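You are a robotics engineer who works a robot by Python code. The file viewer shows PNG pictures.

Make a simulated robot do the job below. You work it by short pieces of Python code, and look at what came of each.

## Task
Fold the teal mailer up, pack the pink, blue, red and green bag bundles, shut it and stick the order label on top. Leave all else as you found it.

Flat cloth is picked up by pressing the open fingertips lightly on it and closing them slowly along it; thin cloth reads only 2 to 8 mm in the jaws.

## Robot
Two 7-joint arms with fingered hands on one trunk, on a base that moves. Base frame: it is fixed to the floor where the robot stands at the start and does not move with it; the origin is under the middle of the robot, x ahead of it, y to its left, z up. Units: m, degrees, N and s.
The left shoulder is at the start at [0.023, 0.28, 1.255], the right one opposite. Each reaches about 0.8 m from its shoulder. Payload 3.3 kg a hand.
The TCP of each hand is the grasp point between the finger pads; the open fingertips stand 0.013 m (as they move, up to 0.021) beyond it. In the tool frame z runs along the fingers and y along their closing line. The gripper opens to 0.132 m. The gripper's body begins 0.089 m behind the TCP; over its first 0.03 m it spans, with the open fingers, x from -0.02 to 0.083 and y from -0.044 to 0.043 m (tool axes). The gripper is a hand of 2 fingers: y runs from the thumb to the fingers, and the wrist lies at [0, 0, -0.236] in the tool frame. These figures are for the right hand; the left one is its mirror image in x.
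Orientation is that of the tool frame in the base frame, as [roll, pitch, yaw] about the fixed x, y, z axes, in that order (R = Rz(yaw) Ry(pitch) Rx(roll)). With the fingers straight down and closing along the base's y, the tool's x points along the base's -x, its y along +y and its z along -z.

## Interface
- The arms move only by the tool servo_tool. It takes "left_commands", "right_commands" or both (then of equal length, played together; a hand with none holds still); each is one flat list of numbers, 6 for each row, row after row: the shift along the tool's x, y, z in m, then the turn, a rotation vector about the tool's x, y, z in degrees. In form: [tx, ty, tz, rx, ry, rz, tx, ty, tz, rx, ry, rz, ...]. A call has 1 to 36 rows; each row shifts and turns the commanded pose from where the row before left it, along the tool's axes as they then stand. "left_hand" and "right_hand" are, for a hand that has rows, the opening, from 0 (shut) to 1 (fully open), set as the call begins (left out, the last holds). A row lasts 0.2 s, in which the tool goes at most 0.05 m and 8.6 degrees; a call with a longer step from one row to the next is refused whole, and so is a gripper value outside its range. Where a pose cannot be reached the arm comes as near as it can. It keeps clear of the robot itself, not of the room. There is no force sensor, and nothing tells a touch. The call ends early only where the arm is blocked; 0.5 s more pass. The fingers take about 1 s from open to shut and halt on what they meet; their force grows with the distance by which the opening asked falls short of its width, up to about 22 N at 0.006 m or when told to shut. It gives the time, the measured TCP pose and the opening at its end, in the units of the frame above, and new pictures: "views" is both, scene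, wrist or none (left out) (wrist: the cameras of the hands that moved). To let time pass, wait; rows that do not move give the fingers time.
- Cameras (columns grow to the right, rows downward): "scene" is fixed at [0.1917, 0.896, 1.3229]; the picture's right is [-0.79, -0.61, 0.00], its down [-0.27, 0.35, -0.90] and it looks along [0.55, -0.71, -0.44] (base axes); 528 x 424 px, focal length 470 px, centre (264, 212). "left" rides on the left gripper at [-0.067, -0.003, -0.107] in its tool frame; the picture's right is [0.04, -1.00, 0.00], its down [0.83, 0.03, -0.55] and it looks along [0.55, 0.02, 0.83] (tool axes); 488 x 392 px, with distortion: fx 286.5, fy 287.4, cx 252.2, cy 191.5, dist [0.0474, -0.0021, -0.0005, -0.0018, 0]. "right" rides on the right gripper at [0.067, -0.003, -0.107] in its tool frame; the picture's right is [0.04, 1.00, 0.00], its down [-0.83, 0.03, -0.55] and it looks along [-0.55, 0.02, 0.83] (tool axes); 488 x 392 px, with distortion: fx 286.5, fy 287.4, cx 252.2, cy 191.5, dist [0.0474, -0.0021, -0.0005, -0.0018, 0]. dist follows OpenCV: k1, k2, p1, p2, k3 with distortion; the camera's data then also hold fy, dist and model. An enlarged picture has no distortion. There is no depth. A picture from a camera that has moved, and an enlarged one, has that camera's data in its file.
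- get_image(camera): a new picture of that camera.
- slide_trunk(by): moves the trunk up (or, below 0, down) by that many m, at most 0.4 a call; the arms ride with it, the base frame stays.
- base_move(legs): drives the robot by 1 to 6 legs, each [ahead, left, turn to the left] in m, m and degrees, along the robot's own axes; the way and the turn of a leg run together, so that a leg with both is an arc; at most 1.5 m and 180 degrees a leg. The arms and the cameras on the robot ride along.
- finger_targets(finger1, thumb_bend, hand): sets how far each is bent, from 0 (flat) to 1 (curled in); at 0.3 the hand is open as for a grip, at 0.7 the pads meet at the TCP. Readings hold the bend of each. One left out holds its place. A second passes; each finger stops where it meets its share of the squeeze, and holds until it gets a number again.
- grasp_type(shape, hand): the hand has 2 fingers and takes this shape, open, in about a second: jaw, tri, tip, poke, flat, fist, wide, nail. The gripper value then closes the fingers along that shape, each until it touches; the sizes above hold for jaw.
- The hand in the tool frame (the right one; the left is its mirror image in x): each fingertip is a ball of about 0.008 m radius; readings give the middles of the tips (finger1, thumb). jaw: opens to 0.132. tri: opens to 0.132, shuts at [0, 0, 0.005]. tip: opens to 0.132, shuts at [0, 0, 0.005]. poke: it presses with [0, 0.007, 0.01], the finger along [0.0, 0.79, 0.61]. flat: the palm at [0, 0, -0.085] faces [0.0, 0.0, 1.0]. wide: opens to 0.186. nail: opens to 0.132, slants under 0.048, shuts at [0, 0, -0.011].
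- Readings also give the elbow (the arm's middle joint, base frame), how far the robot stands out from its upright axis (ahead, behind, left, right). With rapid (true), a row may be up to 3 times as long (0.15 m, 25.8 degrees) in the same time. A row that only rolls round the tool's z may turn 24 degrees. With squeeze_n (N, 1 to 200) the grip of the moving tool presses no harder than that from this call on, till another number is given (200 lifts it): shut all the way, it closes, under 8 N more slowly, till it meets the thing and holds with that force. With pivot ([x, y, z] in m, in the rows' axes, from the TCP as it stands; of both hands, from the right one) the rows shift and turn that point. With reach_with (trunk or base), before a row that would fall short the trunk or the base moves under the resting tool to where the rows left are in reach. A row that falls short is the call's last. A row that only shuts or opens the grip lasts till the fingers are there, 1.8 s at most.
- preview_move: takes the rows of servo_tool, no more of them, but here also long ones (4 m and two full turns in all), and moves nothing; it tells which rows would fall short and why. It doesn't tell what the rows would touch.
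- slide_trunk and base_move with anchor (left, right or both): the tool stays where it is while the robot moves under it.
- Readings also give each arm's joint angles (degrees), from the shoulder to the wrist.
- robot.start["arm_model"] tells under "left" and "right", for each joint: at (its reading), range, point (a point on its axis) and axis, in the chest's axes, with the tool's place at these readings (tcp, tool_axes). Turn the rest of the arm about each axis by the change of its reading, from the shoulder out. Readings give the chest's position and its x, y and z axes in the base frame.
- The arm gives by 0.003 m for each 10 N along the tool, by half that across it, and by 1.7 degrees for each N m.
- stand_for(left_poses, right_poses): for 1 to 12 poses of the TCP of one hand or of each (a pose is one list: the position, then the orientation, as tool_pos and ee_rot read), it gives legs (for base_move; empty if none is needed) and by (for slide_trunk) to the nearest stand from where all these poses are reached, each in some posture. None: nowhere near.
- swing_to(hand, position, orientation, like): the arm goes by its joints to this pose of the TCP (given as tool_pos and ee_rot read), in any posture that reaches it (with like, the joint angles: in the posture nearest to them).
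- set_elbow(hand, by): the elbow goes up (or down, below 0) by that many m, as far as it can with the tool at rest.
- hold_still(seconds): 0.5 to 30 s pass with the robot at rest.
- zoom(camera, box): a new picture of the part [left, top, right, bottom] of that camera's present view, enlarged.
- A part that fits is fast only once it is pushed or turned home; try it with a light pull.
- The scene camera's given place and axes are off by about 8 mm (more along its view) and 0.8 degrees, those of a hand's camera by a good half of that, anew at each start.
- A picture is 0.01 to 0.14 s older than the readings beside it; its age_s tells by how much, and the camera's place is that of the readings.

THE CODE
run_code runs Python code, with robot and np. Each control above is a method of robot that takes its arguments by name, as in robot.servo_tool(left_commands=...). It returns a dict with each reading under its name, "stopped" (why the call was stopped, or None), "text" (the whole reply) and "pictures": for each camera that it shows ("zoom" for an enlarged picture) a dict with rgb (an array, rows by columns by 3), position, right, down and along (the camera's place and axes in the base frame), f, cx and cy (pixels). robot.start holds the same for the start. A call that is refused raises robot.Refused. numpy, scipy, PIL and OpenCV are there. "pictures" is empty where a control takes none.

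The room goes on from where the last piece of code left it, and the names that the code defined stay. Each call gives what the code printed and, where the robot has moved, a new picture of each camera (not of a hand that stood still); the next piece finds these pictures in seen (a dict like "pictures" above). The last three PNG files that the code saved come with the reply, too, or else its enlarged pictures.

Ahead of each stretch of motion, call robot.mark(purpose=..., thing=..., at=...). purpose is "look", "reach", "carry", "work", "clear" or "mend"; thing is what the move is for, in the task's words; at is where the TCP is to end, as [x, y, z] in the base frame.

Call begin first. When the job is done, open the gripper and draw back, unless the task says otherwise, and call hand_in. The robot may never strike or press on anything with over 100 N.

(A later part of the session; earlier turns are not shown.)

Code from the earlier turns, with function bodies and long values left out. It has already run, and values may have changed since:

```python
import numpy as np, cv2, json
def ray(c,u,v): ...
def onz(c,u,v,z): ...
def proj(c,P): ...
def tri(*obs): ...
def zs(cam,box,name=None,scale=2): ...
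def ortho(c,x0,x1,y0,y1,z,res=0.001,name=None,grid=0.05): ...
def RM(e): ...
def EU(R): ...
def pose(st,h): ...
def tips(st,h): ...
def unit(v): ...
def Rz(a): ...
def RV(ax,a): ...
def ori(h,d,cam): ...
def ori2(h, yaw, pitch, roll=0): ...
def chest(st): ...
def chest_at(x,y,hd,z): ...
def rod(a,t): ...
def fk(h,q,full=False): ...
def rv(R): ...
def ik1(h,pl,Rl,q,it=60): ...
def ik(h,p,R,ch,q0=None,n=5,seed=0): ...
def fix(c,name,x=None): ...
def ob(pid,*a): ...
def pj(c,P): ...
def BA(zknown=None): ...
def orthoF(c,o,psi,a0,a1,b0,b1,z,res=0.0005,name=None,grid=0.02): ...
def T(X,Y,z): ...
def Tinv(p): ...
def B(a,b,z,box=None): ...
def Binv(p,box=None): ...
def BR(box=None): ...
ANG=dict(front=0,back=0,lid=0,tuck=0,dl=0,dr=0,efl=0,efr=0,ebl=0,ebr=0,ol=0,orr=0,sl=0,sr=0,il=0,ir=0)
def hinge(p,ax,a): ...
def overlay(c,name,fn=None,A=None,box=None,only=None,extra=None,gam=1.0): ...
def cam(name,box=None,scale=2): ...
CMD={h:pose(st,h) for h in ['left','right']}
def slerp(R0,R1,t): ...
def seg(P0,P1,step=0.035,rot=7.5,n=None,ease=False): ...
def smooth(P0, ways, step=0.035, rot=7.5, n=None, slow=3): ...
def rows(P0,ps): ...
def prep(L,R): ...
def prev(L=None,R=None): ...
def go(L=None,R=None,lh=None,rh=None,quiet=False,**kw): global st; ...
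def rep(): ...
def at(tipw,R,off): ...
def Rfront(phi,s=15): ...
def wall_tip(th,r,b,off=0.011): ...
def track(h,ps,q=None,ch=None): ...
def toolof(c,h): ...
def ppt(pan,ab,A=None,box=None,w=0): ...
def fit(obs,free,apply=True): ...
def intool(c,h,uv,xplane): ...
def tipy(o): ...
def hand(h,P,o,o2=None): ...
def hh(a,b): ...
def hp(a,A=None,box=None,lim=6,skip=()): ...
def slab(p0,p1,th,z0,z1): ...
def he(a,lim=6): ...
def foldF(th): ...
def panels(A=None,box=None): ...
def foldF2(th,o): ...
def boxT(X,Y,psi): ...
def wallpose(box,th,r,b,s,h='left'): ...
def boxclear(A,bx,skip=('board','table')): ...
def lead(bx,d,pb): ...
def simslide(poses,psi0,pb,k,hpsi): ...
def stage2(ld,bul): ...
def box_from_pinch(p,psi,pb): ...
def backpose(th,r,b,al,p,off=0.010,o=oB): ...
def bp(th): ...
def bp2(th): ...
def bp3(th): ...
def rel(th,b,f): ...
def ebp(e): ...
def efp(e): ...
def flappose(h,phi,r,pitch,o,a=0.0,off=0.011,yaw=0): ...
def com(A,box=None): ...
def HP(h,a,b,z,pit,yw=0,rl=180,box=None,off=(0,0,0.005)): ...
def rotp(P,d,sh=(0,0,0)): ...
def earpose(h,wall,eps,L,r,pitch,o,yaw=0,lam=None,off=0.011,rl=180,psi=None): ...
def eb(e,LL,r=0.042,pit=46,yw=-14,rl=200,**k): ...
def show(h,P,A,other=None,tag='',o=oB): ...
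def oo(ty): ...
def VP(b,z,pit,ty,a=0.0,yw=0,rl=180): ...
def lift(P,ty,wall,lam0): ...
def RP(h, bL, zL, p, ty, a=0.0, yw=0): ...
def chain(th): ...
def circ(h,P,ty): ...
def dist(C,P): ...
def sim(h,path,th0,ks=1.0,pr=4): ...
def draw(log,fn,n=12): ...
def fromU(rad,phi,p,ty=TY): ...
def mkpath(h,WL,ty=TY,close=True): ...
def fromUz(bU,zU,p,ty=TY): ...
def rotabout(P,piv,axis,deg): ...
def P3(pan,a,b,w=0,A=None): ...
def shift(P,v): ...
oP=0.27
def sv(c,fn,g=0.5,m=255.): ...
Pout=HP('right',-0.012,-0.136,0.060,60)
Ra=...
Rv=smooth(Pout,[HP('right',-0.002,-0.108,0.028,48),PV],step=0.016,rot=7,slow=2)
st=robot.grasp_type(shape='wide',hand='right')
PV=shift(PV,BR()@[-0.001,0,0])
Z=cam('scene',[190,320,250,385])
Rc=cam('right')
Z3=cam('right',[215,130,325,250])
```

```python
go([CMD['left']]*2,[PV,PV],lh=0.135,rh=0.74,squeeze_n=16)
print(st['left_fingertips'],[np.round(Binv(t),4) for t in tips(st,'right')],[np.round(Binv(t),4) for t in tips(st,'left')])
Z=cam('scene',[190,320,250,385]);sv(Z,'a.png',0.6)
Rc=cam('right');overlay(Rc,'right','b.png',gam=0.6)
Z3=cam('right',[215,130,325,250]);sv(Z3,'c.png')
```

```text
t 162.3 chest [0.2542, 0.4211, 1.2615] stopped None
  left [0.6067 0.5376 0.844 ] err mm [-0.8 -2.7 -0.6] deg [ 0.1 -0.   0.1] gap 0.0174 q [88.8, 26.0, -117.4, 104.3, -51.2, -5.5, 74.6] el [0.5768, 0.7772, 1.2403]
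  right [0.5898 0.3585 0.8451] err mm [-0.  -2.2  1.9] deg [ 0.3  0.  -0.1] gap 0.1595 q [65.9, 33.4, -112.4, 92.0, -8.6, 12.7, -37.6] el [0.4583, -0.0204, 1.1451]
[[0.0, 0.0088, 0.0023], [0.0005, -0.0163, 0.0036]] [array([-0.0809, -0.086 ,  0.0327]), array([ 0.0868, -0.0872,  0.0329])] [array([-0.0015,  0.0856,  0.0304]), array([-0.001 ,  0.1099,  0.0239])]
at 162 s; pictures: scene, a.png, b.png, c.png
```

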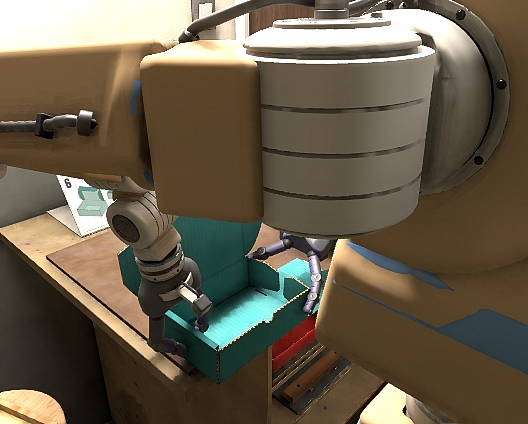

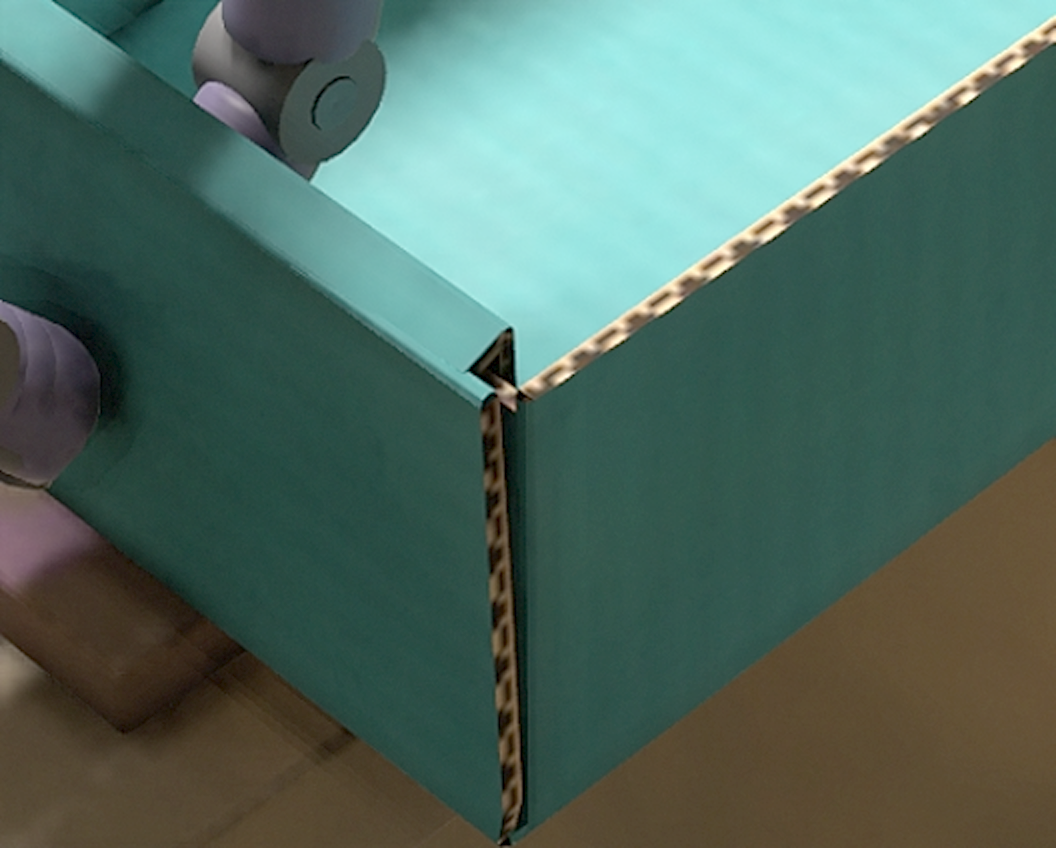

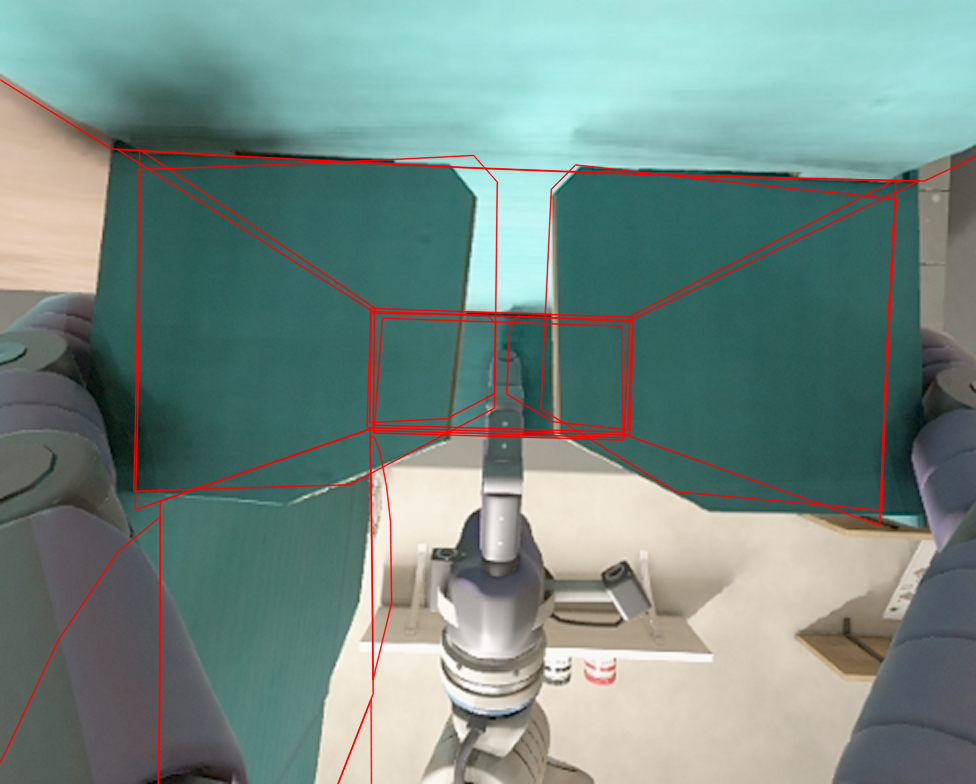

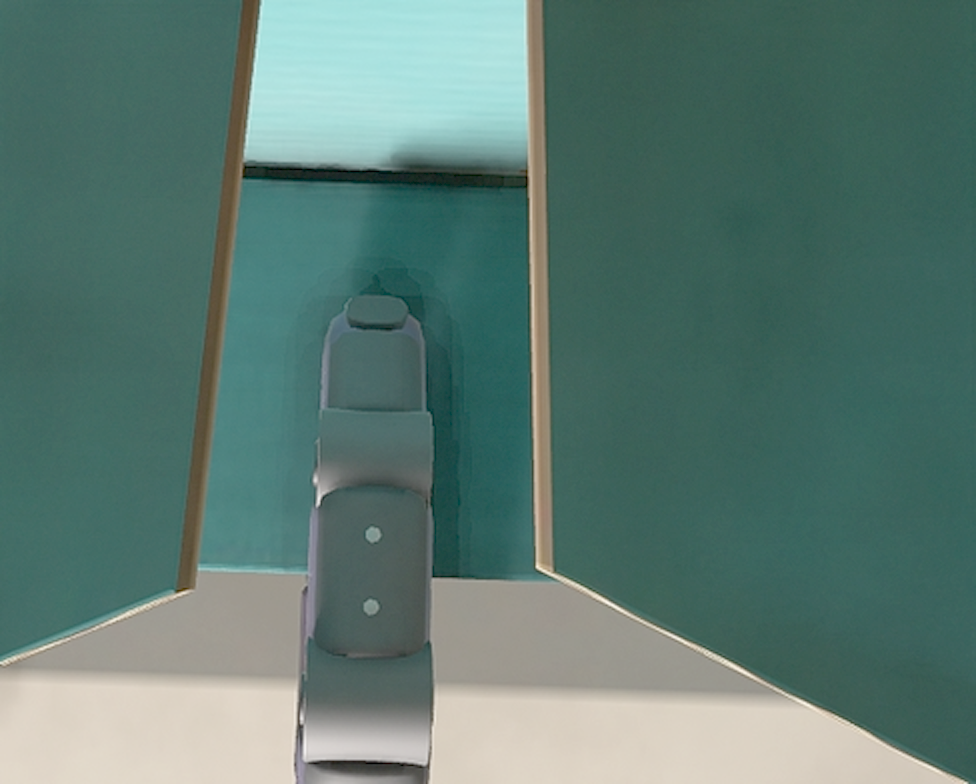

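```python
go(None,[PV],rh=0.0,squeeze_n=18)
print(st['right_fingertips'],st['right_bend'],[np.round(Binv(t),4) for t in tips(st,'right')],[np.round(Binv(t),4) for t in tips(st,'left')])
Z=cam('scene',[190,320,250,385]);sv(Z,'a.png',0.6)
Rc=cam('right');overlay(Rc,'right','b.png',gam=0.6)
Z3=cam('right',[215,130,325,250]);sv(Z3,'c.png')
```

```text
t 162.9 chest [0.2541, 0.4212, 1.2615] stopped None
  left [0.6064 0.5381 0.8439] err mm [-1.1 -2.2 -0.7] deg [ 0.1 -0.   0.1] gap 0.0174 q [88.8, 26.0, -117.5, 104.3, -51.2, -5.5, 74.6] el [0.5768, 0.7772, 1.2403]
  right [0.5895 0.3587 0.8451] err mm [-0.3 -2.   1.9] deg [ 0.3  0.  -0.1] gap 0.1568 q [65.9, 33.4, -112.4, 92.0, -8.6, 12.8, -37.6] el [0.4583, -0.0204, 1.1451]
[[0.0002, 0.0836, -0.0013], [-0.0008, -0.0842, -0.0011]] [0.22, 0.12] [array([-0.0827, -0.0861,  0.0325]), array([ 0.0851, -0.0855,  0.0331])] [array([-0.0018,  0.0861,  0.0303]), array([-0.0014,  0.1104,  0.0238])]
at 163 s; pictures: scene, a.png, b.png, c.png
```

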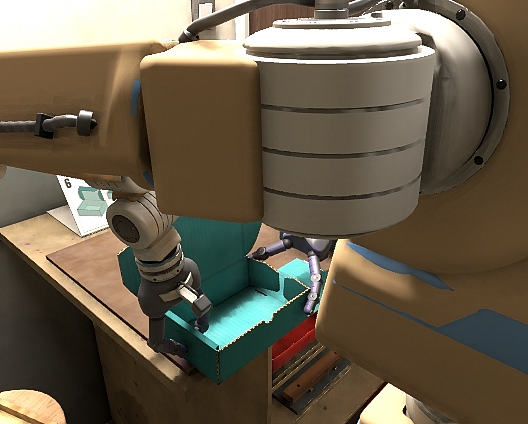

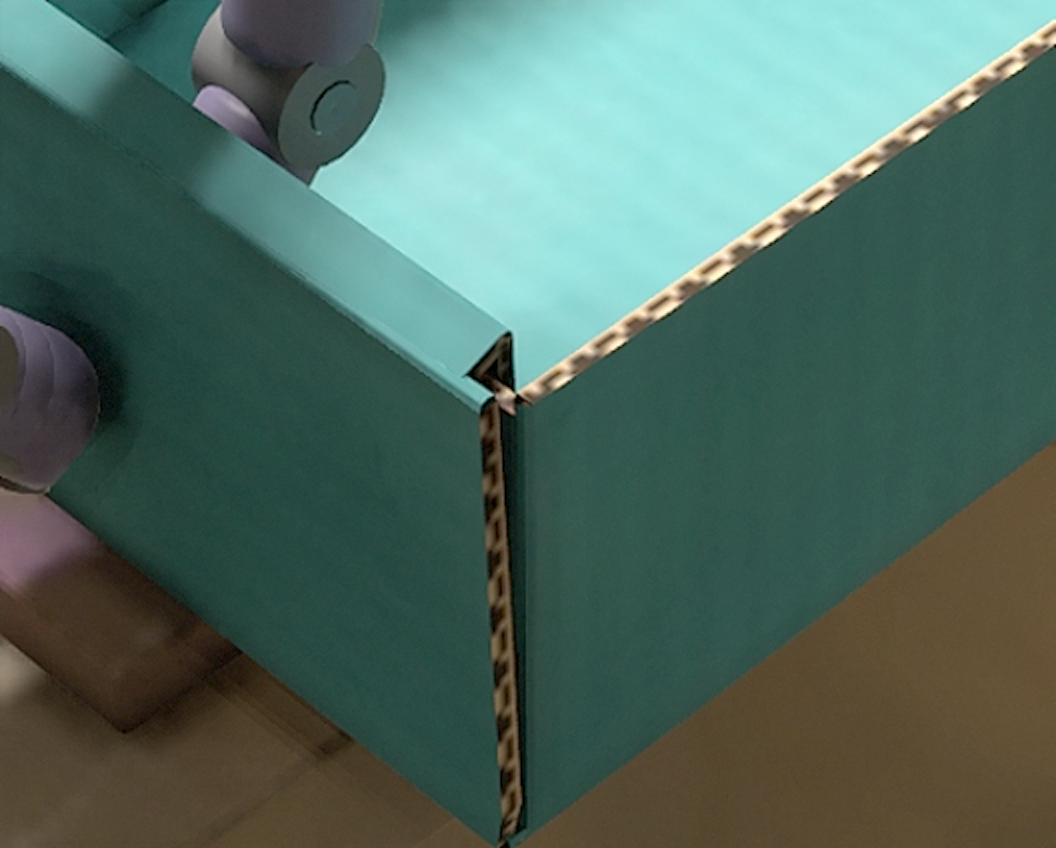

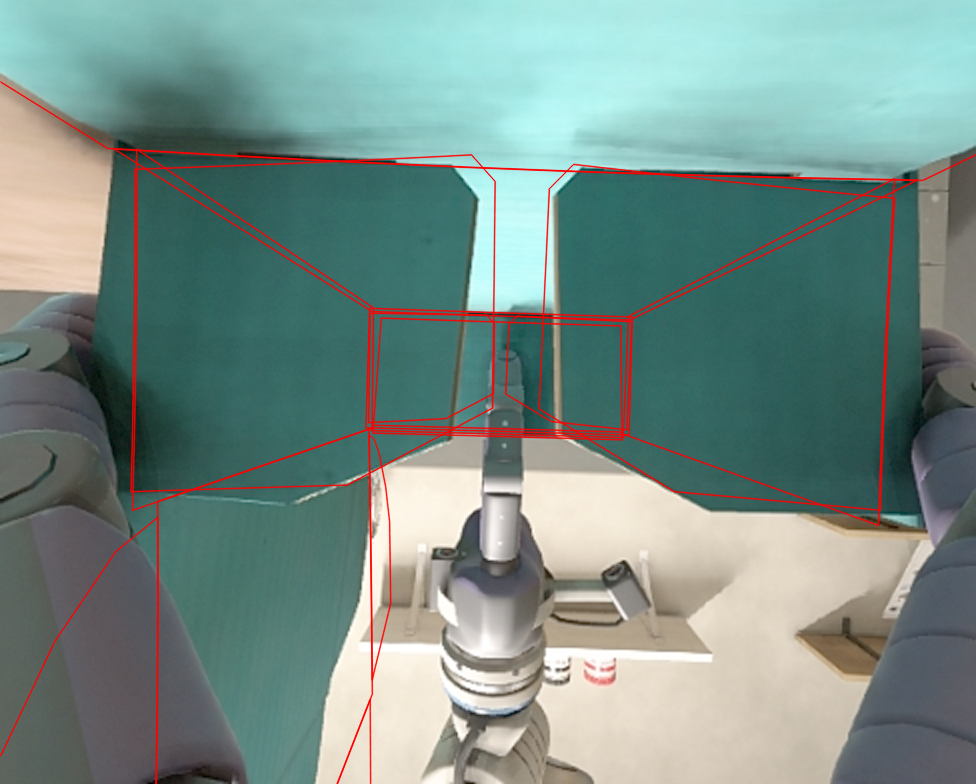

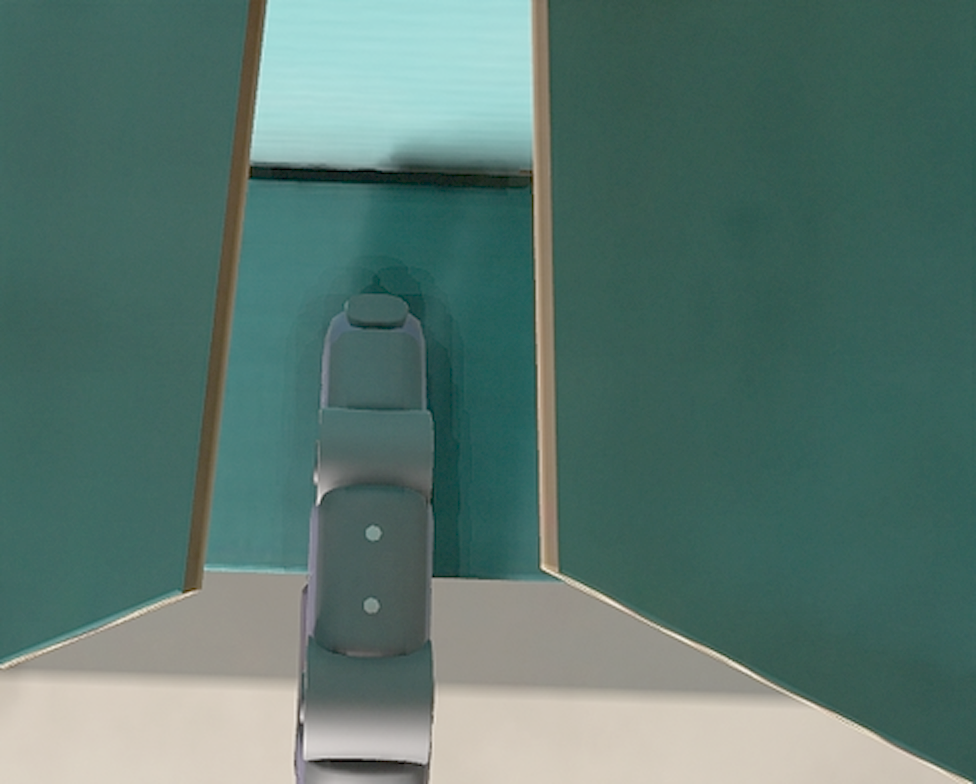

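```python
PV2=shift(PV,BR()@[0.0,-0.009,0.002])
go(None,seg(PV,PV2,n=2),rh=0.86,squeeze_n=18,quiet=True)
go(None,[PV2],rh=0.76,squeeze_n=18)
print(st['right_fingertips'],st['right_bend'],[np.round(Binv(t),4) for t in tips(st,'right')],[np.round(Binv(t),4) for t in tips(st,'left')])
Z=cam('scene',[190,320,250,385]);sv(Z,'a.png',0.6)
Rc=cam('right');overlay(Rc,'right','b.png',gam=0.6)
Z3=cam('right',[215,130,325,250]);sv(Z3,'c.png')
```

```text
t 164.9 chest [0.2537, 0.4209, 1.2615] stopped None
  left [0.6066 0.5379 0.8439] err mm [-0.9 -2.4 -0.7] deg [ 0.1 -0.   0.1] gap 0.0177 q [88.8, 26.0, -117.5, 104.2, -51.2, -5.5, 74.5] el [0.5768, 0.7772, 1.2403]
  right [0.59   0.3504 0.847 ] err mm [ 1.2 -1.3  1.8] deg [0.3 0.  0. ] gap 0.1338 q [66.4, 34.9, -112.5, 92.9, -9.0, 13.5, -37.9] el [0.4537, -0.0277, 1.1452]
[[0.0, 0.0756, 0.0046], [-0.0003, -0.0781, 0.0021]] [0.3, 0.21] [array([-0.0733, -0.0894,  0.0313]), array([ 0.0804, -0.0912,  0.0328])] [array([-0.0019,  0.0842,  0.0308]), array([-0.0022,  0.1098,  0.0226])]
at 165 s; pictures: scene, right, a.png, b.png, c.png
```

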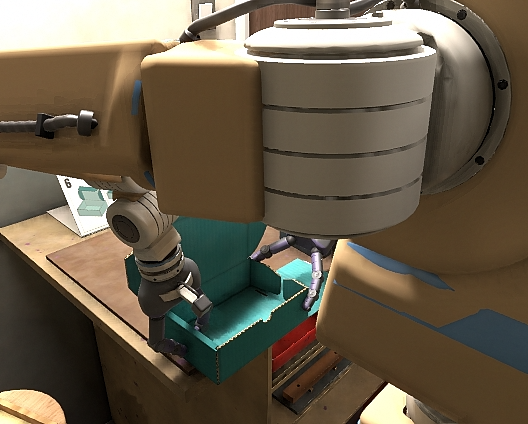

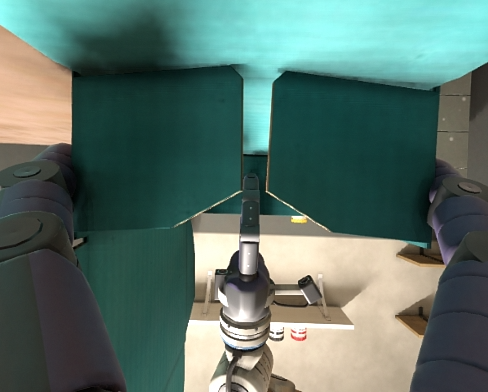

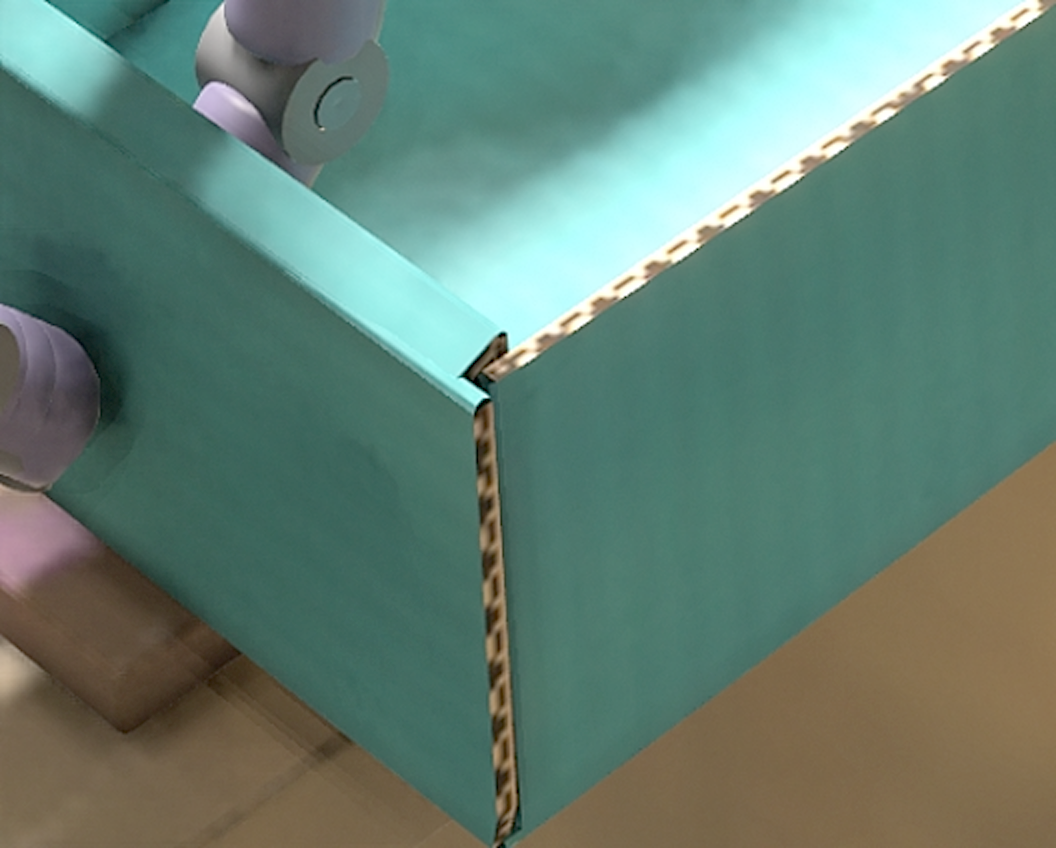

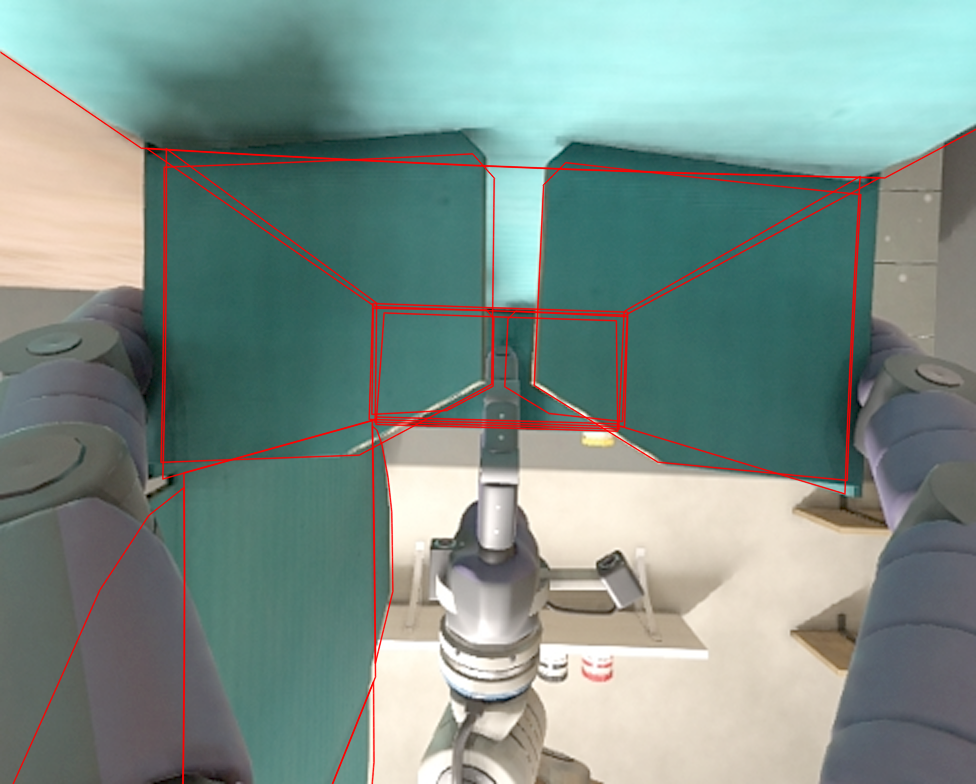

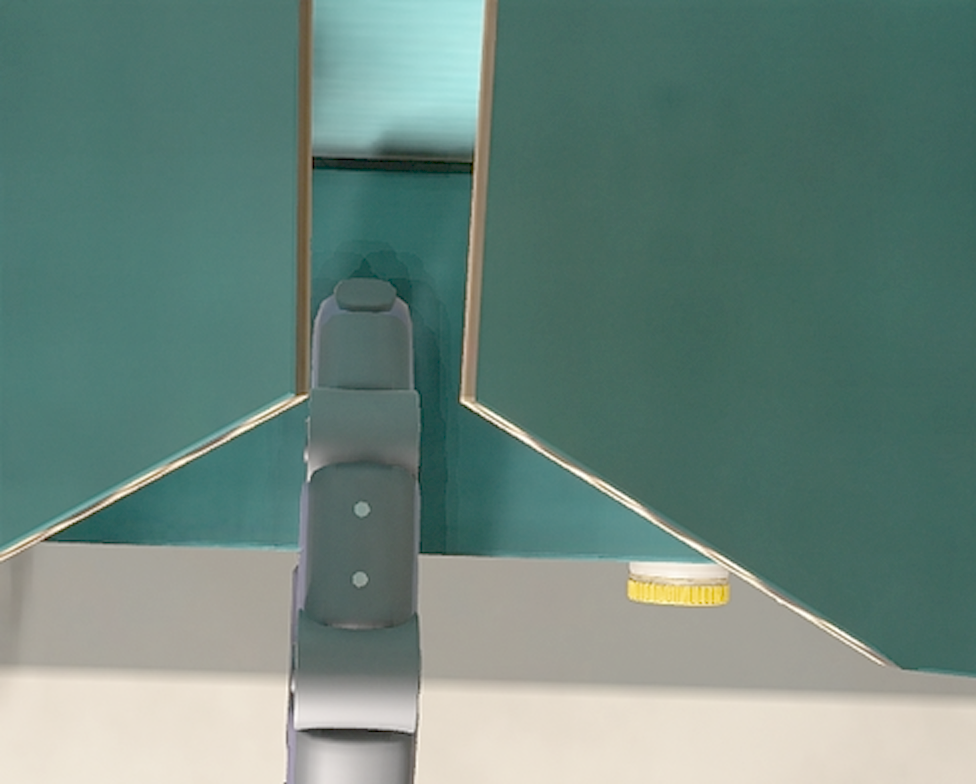

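```python
robot.mark(purpose='work',thing='teal mailer: press the left inner wall out and down, tabs into the slots',at=list(map(float,CMD['left'][0]+[0,0,-0.008])))
P0=shift(CMD['left'],BR()@[0,0.001,0.0])
go([P0],None,lh=0.0,squeeze_n=14,quiet=True)
piv=B(0,0.1035,0.0235)
Lb=[shift(rotabout(P0,piv,BR()@[1,0,0],d),[0,0,-z]) for d,z in ((6,0.001),(12,0.002),(18,0.003),(24,0.004),(28,0.004))]
go(Lb,None)
print([l for l in st['text'].split('\n') if 'lick' in l or 'ound' in l])
print(st['left_fingertips'],[np.round(Binv(t),4) for t in tips(st,'left')])
Z=cam('scene',[190,320,250,385]);sv(Z,'a.png',0.6)
Z2=cam('left',[185,0,285,110]);sv(Z2,'b.png',0.5,160.)
Z3=cam('right',[215,130,325,250]);sv(Z3,'c.png')
```

```text
t 167.1 chest [0.2531, 0.4206, 1.2611] stopped None
  left [0.6061 0.5368 0.8385] err mm [-1.2 -1.4  1.2] deg [ 0.3  0.1 -0.1] gap 0.0122 q [89.0, -4.4, -121.4, 84.7, -74.8, 0.8, 88.9] el [0.5799, 0.6249, 1.2369]
  right [0.588  0.3513 0.8461] err mm [-0.8 -0.4  0.9] deg [ 0.2  0.1 -0.1] gap 0.1388 q [66.3, 34.6, -112.5, 92.6, -9.0, 13.6, -37.8] el [0.4545, -0.0248, 1.1461]
[]
[[0.0006, 0.003, 0.001], [0.0001, -0.0162, 0.0054]] [array([-0.0014,  0.0913,  0.0235]), array([-0.0019,  0.1109,  0.0247])]
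at 167 s; pictures: scene, right, left, a.png, b.png, c.png
```

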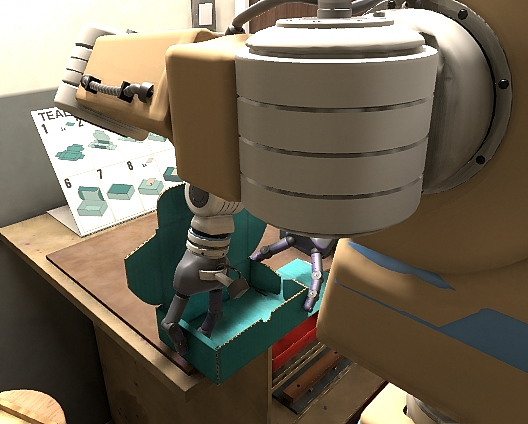

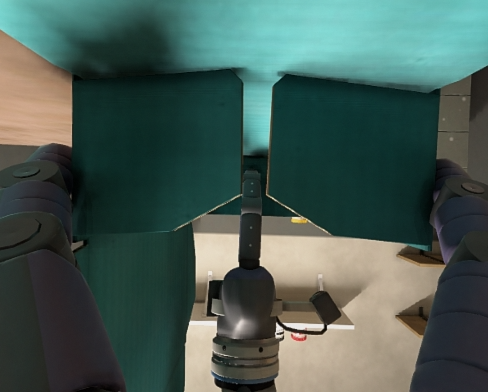

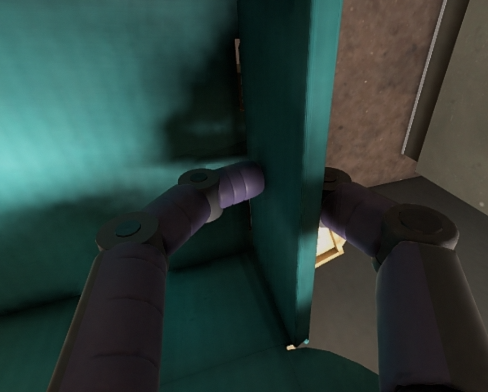

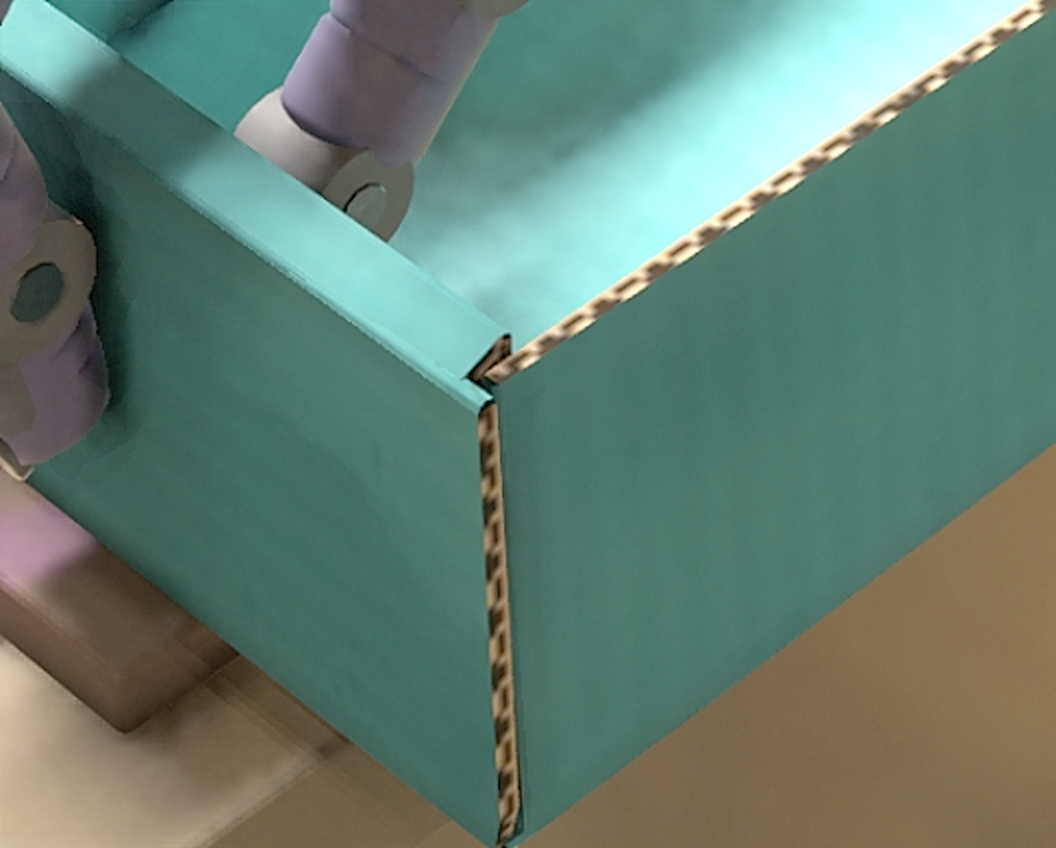

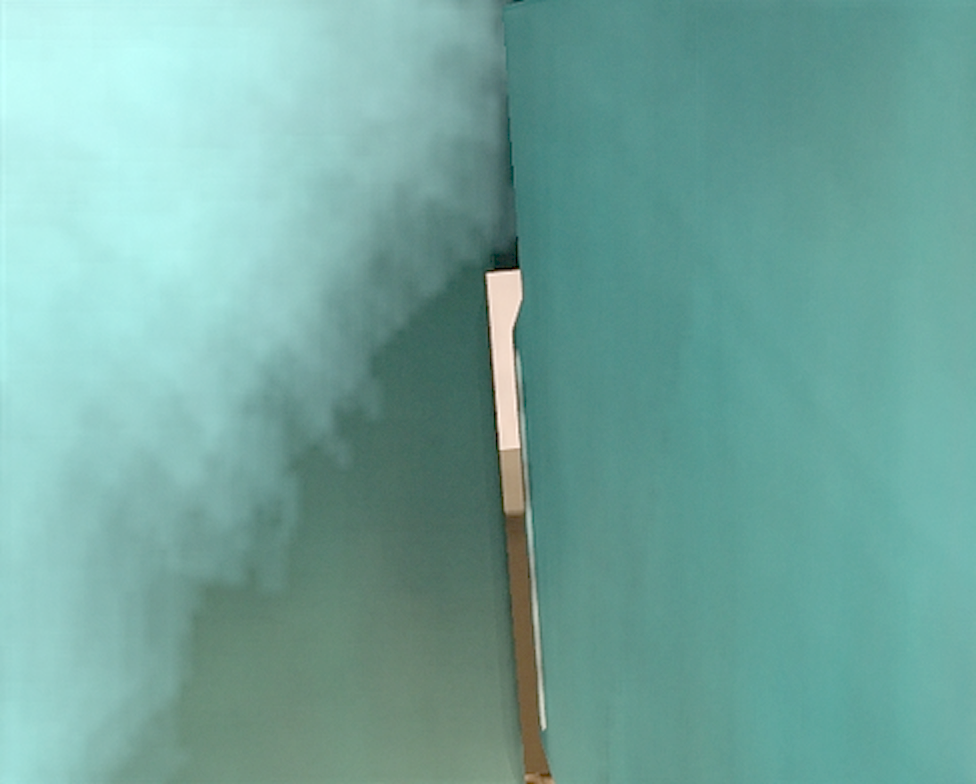

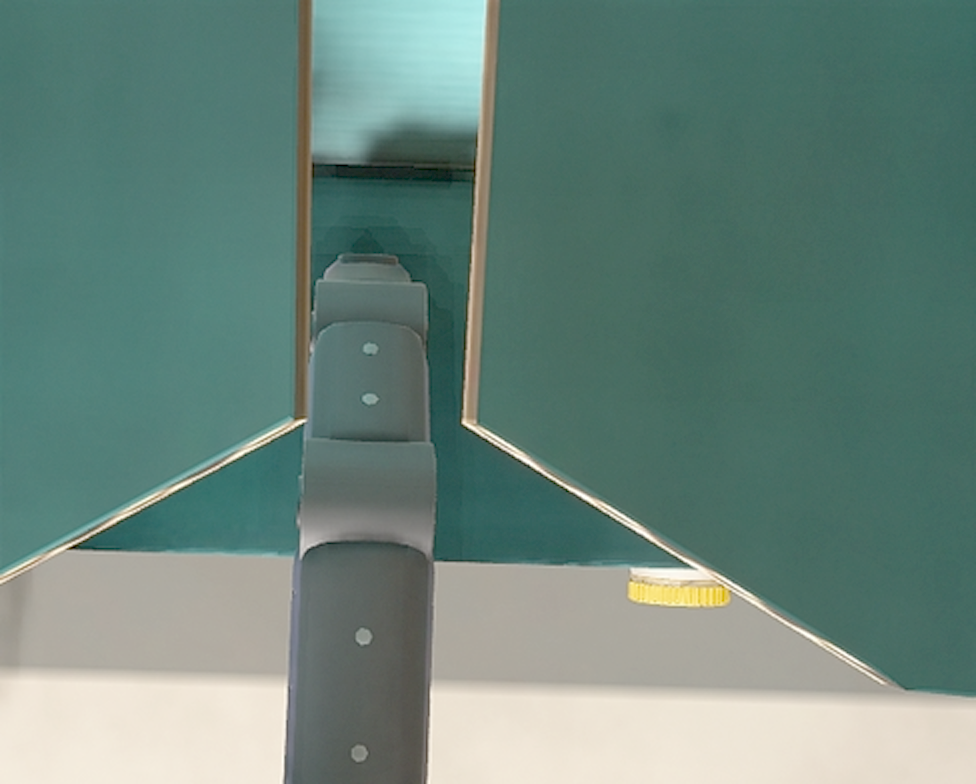

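```python
Zs=cam('scene',[245,280,285,305]);sv(Zs,'a.png',0.8)
cf=fix(Zs,'scene')
for a,b in [(.051,-.095),(.051,-.100),(.022,-.095),(.022,-.100)]: print(a,b,np.round(proj(cf,B(a,b,0))[0]))
print(Zs['rgb'].shape,Zs['f'])
Z6=cam('left',[215,25,265,65]);sv(Z6,'b.png',0.5,160.);print(Z6['f'],Binv(Z6['position']))
Z7=cam('left',[220,85,270,125]);sv(Z7,'c.png',0.5,160.)
```

```text
0.051 -0.095 [298. 362.]
0.051 -0.1 [348. 332.]
0.022 -0.095 [596. 534.]
0.022 -0.1 [646. 503.]
(848, 1056, 3) 12395.2
5655.0 [-0.0687  0.0657  0.1279]
at 167 s; pictures: a.png, b.png, c.png
```

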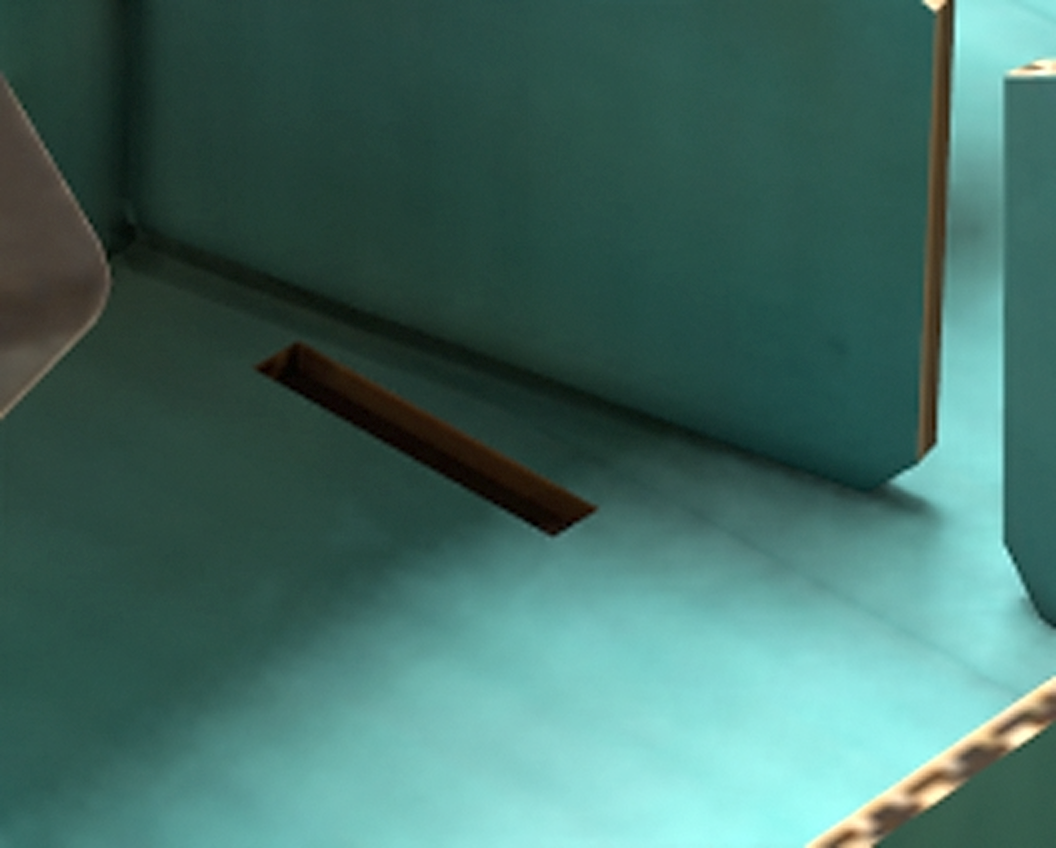

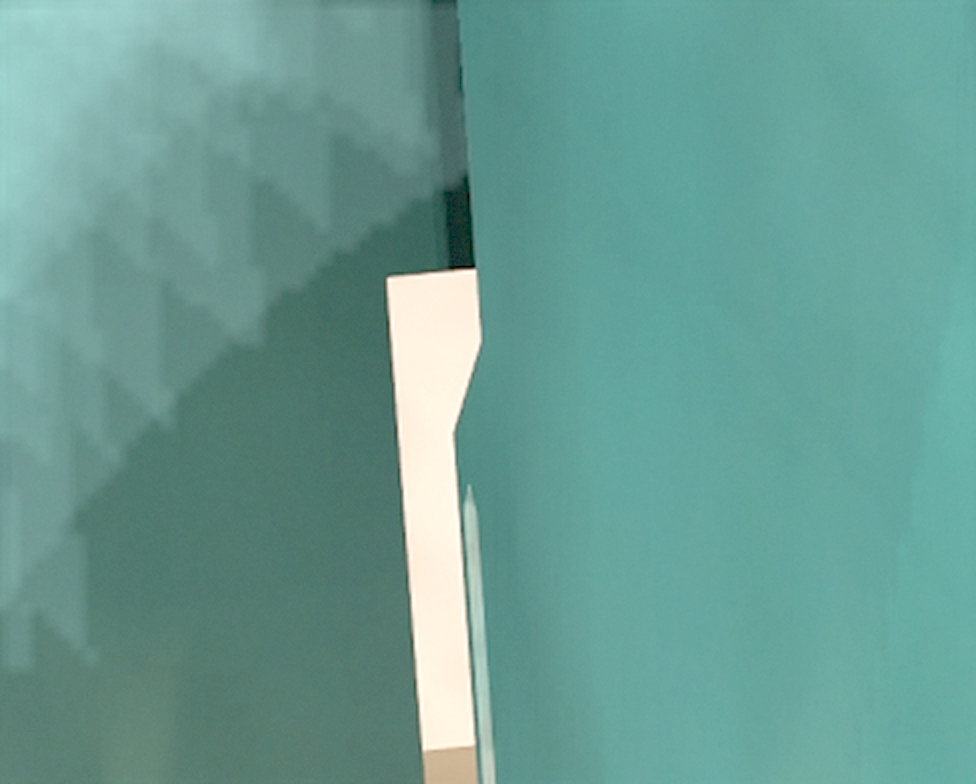

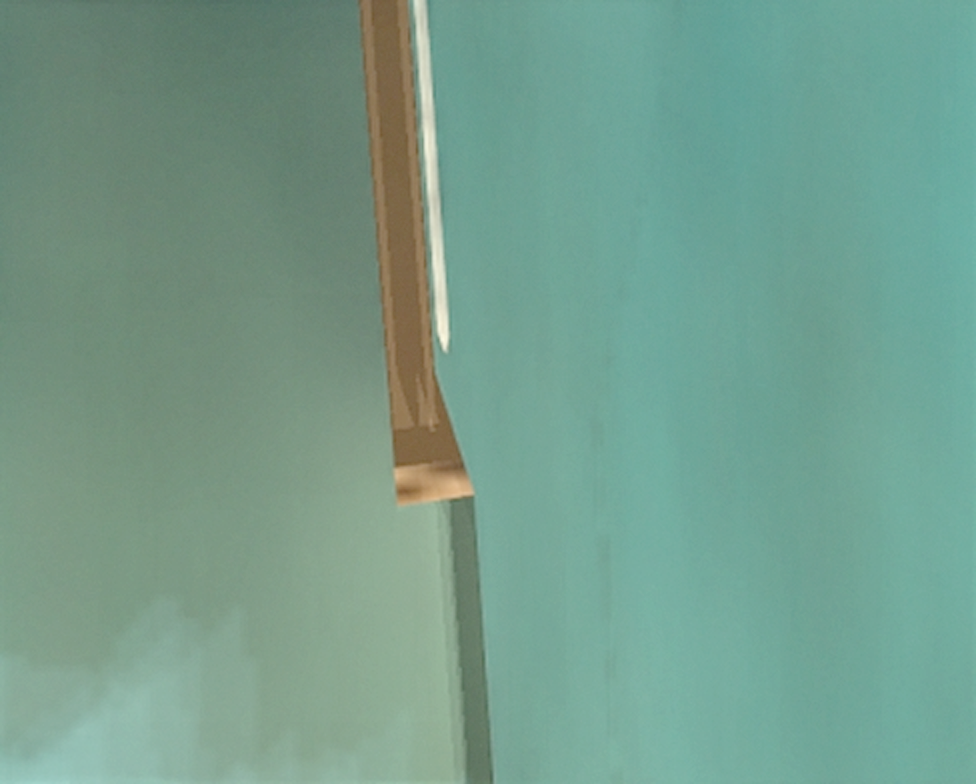

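```python
go(None,[CMD['right']],squeeze_n=9,quiet=True)
bc=0.0975
Ptop=HP('left',-0.001,bc,0.054,92,0,90)
robot.mark(purpose='mend',thing='teal mailer: wipe the left inner wall down into its slots',at=list(map(float,HP('left',-0.001,bc,0.014,92,0,90)[0])))
go(seg(CMD['left'],Ptop,n=4),None,lh=0.15,squeeze_n=200,quiet=True)
print(st['left_fingertips'],[np.round(Binv(t),4) for t in tips(st,'left')])
go([Ptop],None,lh=0.0)
print(st['left_fingertips'],[np.round(Binv(t),4) for t in tips(st,'left')])
Z=cam('scene',[190,320,250,385]);sv(Z,'a.png',0.6)
Z2=cam('left');sv(Z2,'b.png',0.5,200.)
Z3=cam('right',[215,130,325,250]);sv(Z3,'c.png')
```

```text
[[0.0004, 0.0106, 0.0015], [0.0005, -0.0199, 0.0044]] [array([-0.0026,  0.0854,  0.0563]), array([-0.0024,  0.116 ,  0.0546])]
t 170.0 chest [0.2544, 0.4217, 1.2522] stopped None
  left [0.607  0.5402 0.8705] err mm [-0.5  0.1 -1.7] deg [ 0.5  0.2 -0.2] gap 0.014 q [95.7, 12.2, -116.6, 102.4, -66.6, -0.6, 88.2] el [0.5898, 0.7053, 1.267]
  right [0.5873 0.3521 0.8455] err mm [-1.5  0.4  0.3] deg [ 0.2  0.2 -0. ] gap 0.1391 q [67.1, 35.3, -112.3, 94.2, -9.5, 12.9, -37.4] el [0.4556, -0.0274, 1.1399]
[[0.0006, 0.0057, 0.002], [0.0001, -0.0142, 0.0037]] [array([-0.0009,  0.0917,  0.0551]), array([-0.0014,  0.1117,  0.0542])]
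at 170 s; pictures: scene, left, a.png, b.png, c.png
```

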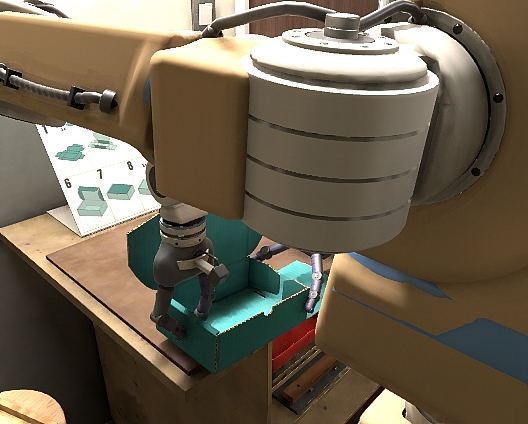

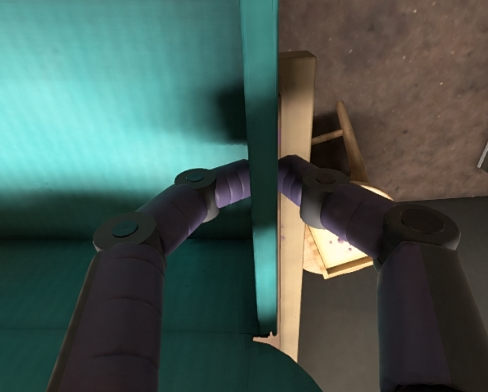

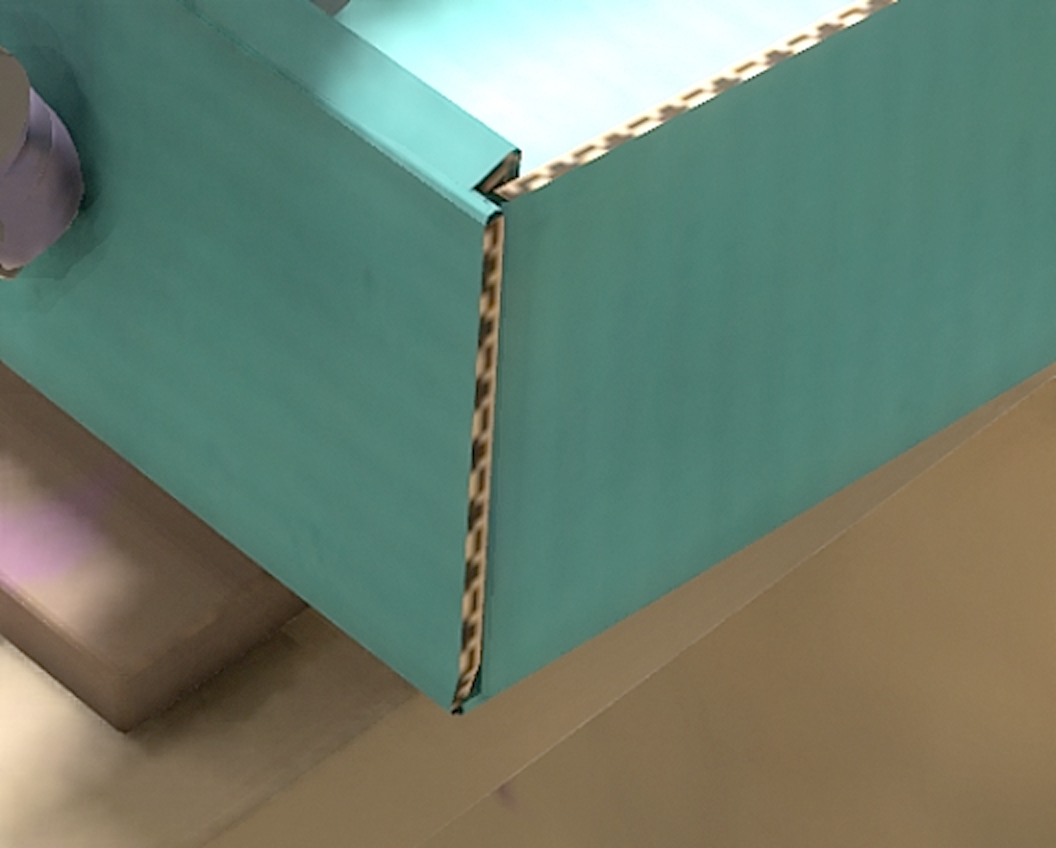

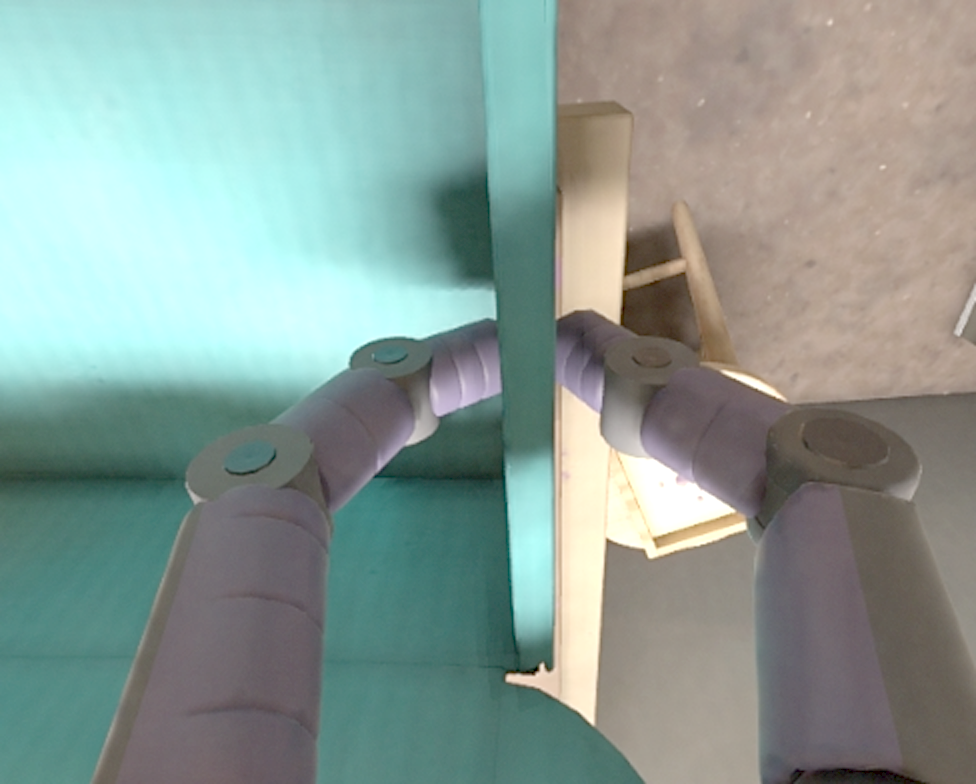

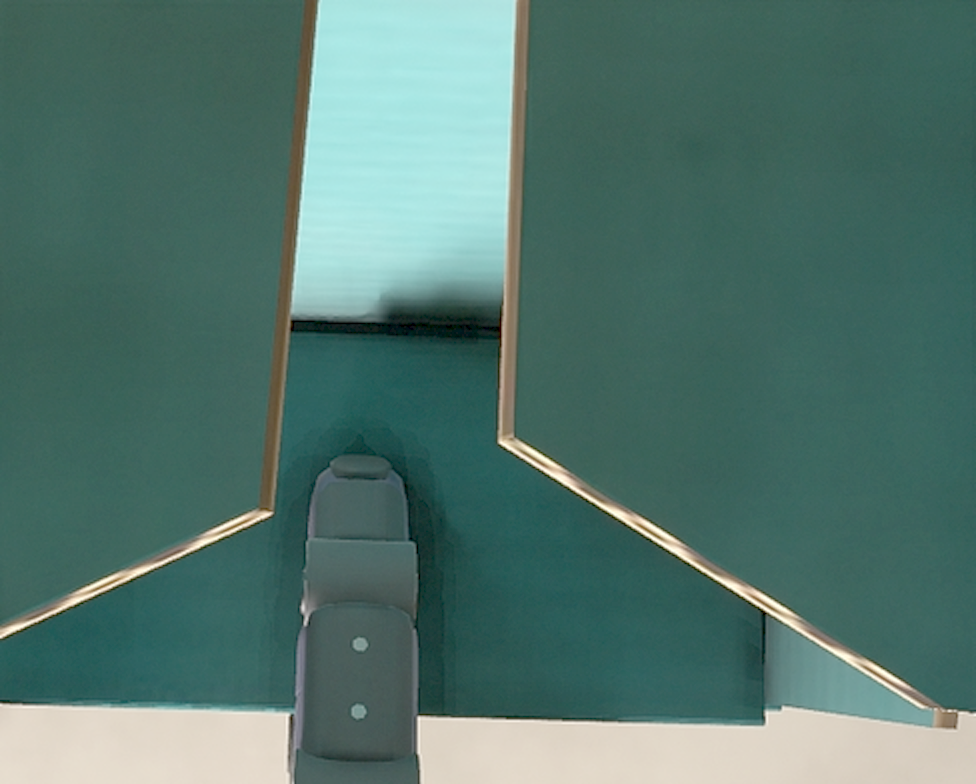

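```python
Lb=[HP('left',-0.001,bc,z,92+(0.054-z)*200,0,90) for z in (0.045,0.037,0.031,0.026,0.021,0.016,0.012)]
go(Lb,None)
print([l for l in st['text'].split('\n') if 'lick' in l or 'ound' in l])
print(st['left_fingertips'],[np.round(Binv(t),4) for t in tips(st,'left')])
Z=cam('scene',[190,320,250,385]);sv(Z,'a.png',0.6)
Z2=cam('left',[195,0,295,110]);sv(Z2,'b.png',0.5,160.)
Z3=cam('right',[215,130,325,250]);sv(Z3,'c.png')
```

```text
t 171.9 chest [0.2524, 0.4193, 1.2532] stopped None
  left [0.6066 0.5365 0.8389] err mm [-0.8 -2.9  8.8] deg [ 0.3 -0.1 -0.1] gap 0.0179 q [91.0, 1.8, -120.3, 91.3, -70.4, -0.8, 88.8] el [0.5865, 0.6556, 1.2412]
  right [0.5869 0.3518 0.8455] err mm [-1.9  0.1  0.3] deg [ 0.3  0.2 -0. ] gap 0.1391 q [67.0, 35.1, -112.3, 93.9, -9.5, 12.9, -37.2] el [0.4556, -0.0258, 1.1426]
[]
[[-0.0005, 0.0017, -0.0027], [0.0, -0.0172, 0.0041]] [array([-0.002 ,  0.0915,  0.028 ]), array([-0.0014,  0.1113,  0.0249])]
at 172 s; pictures: scene, left, a.png, b.png, c.png
```

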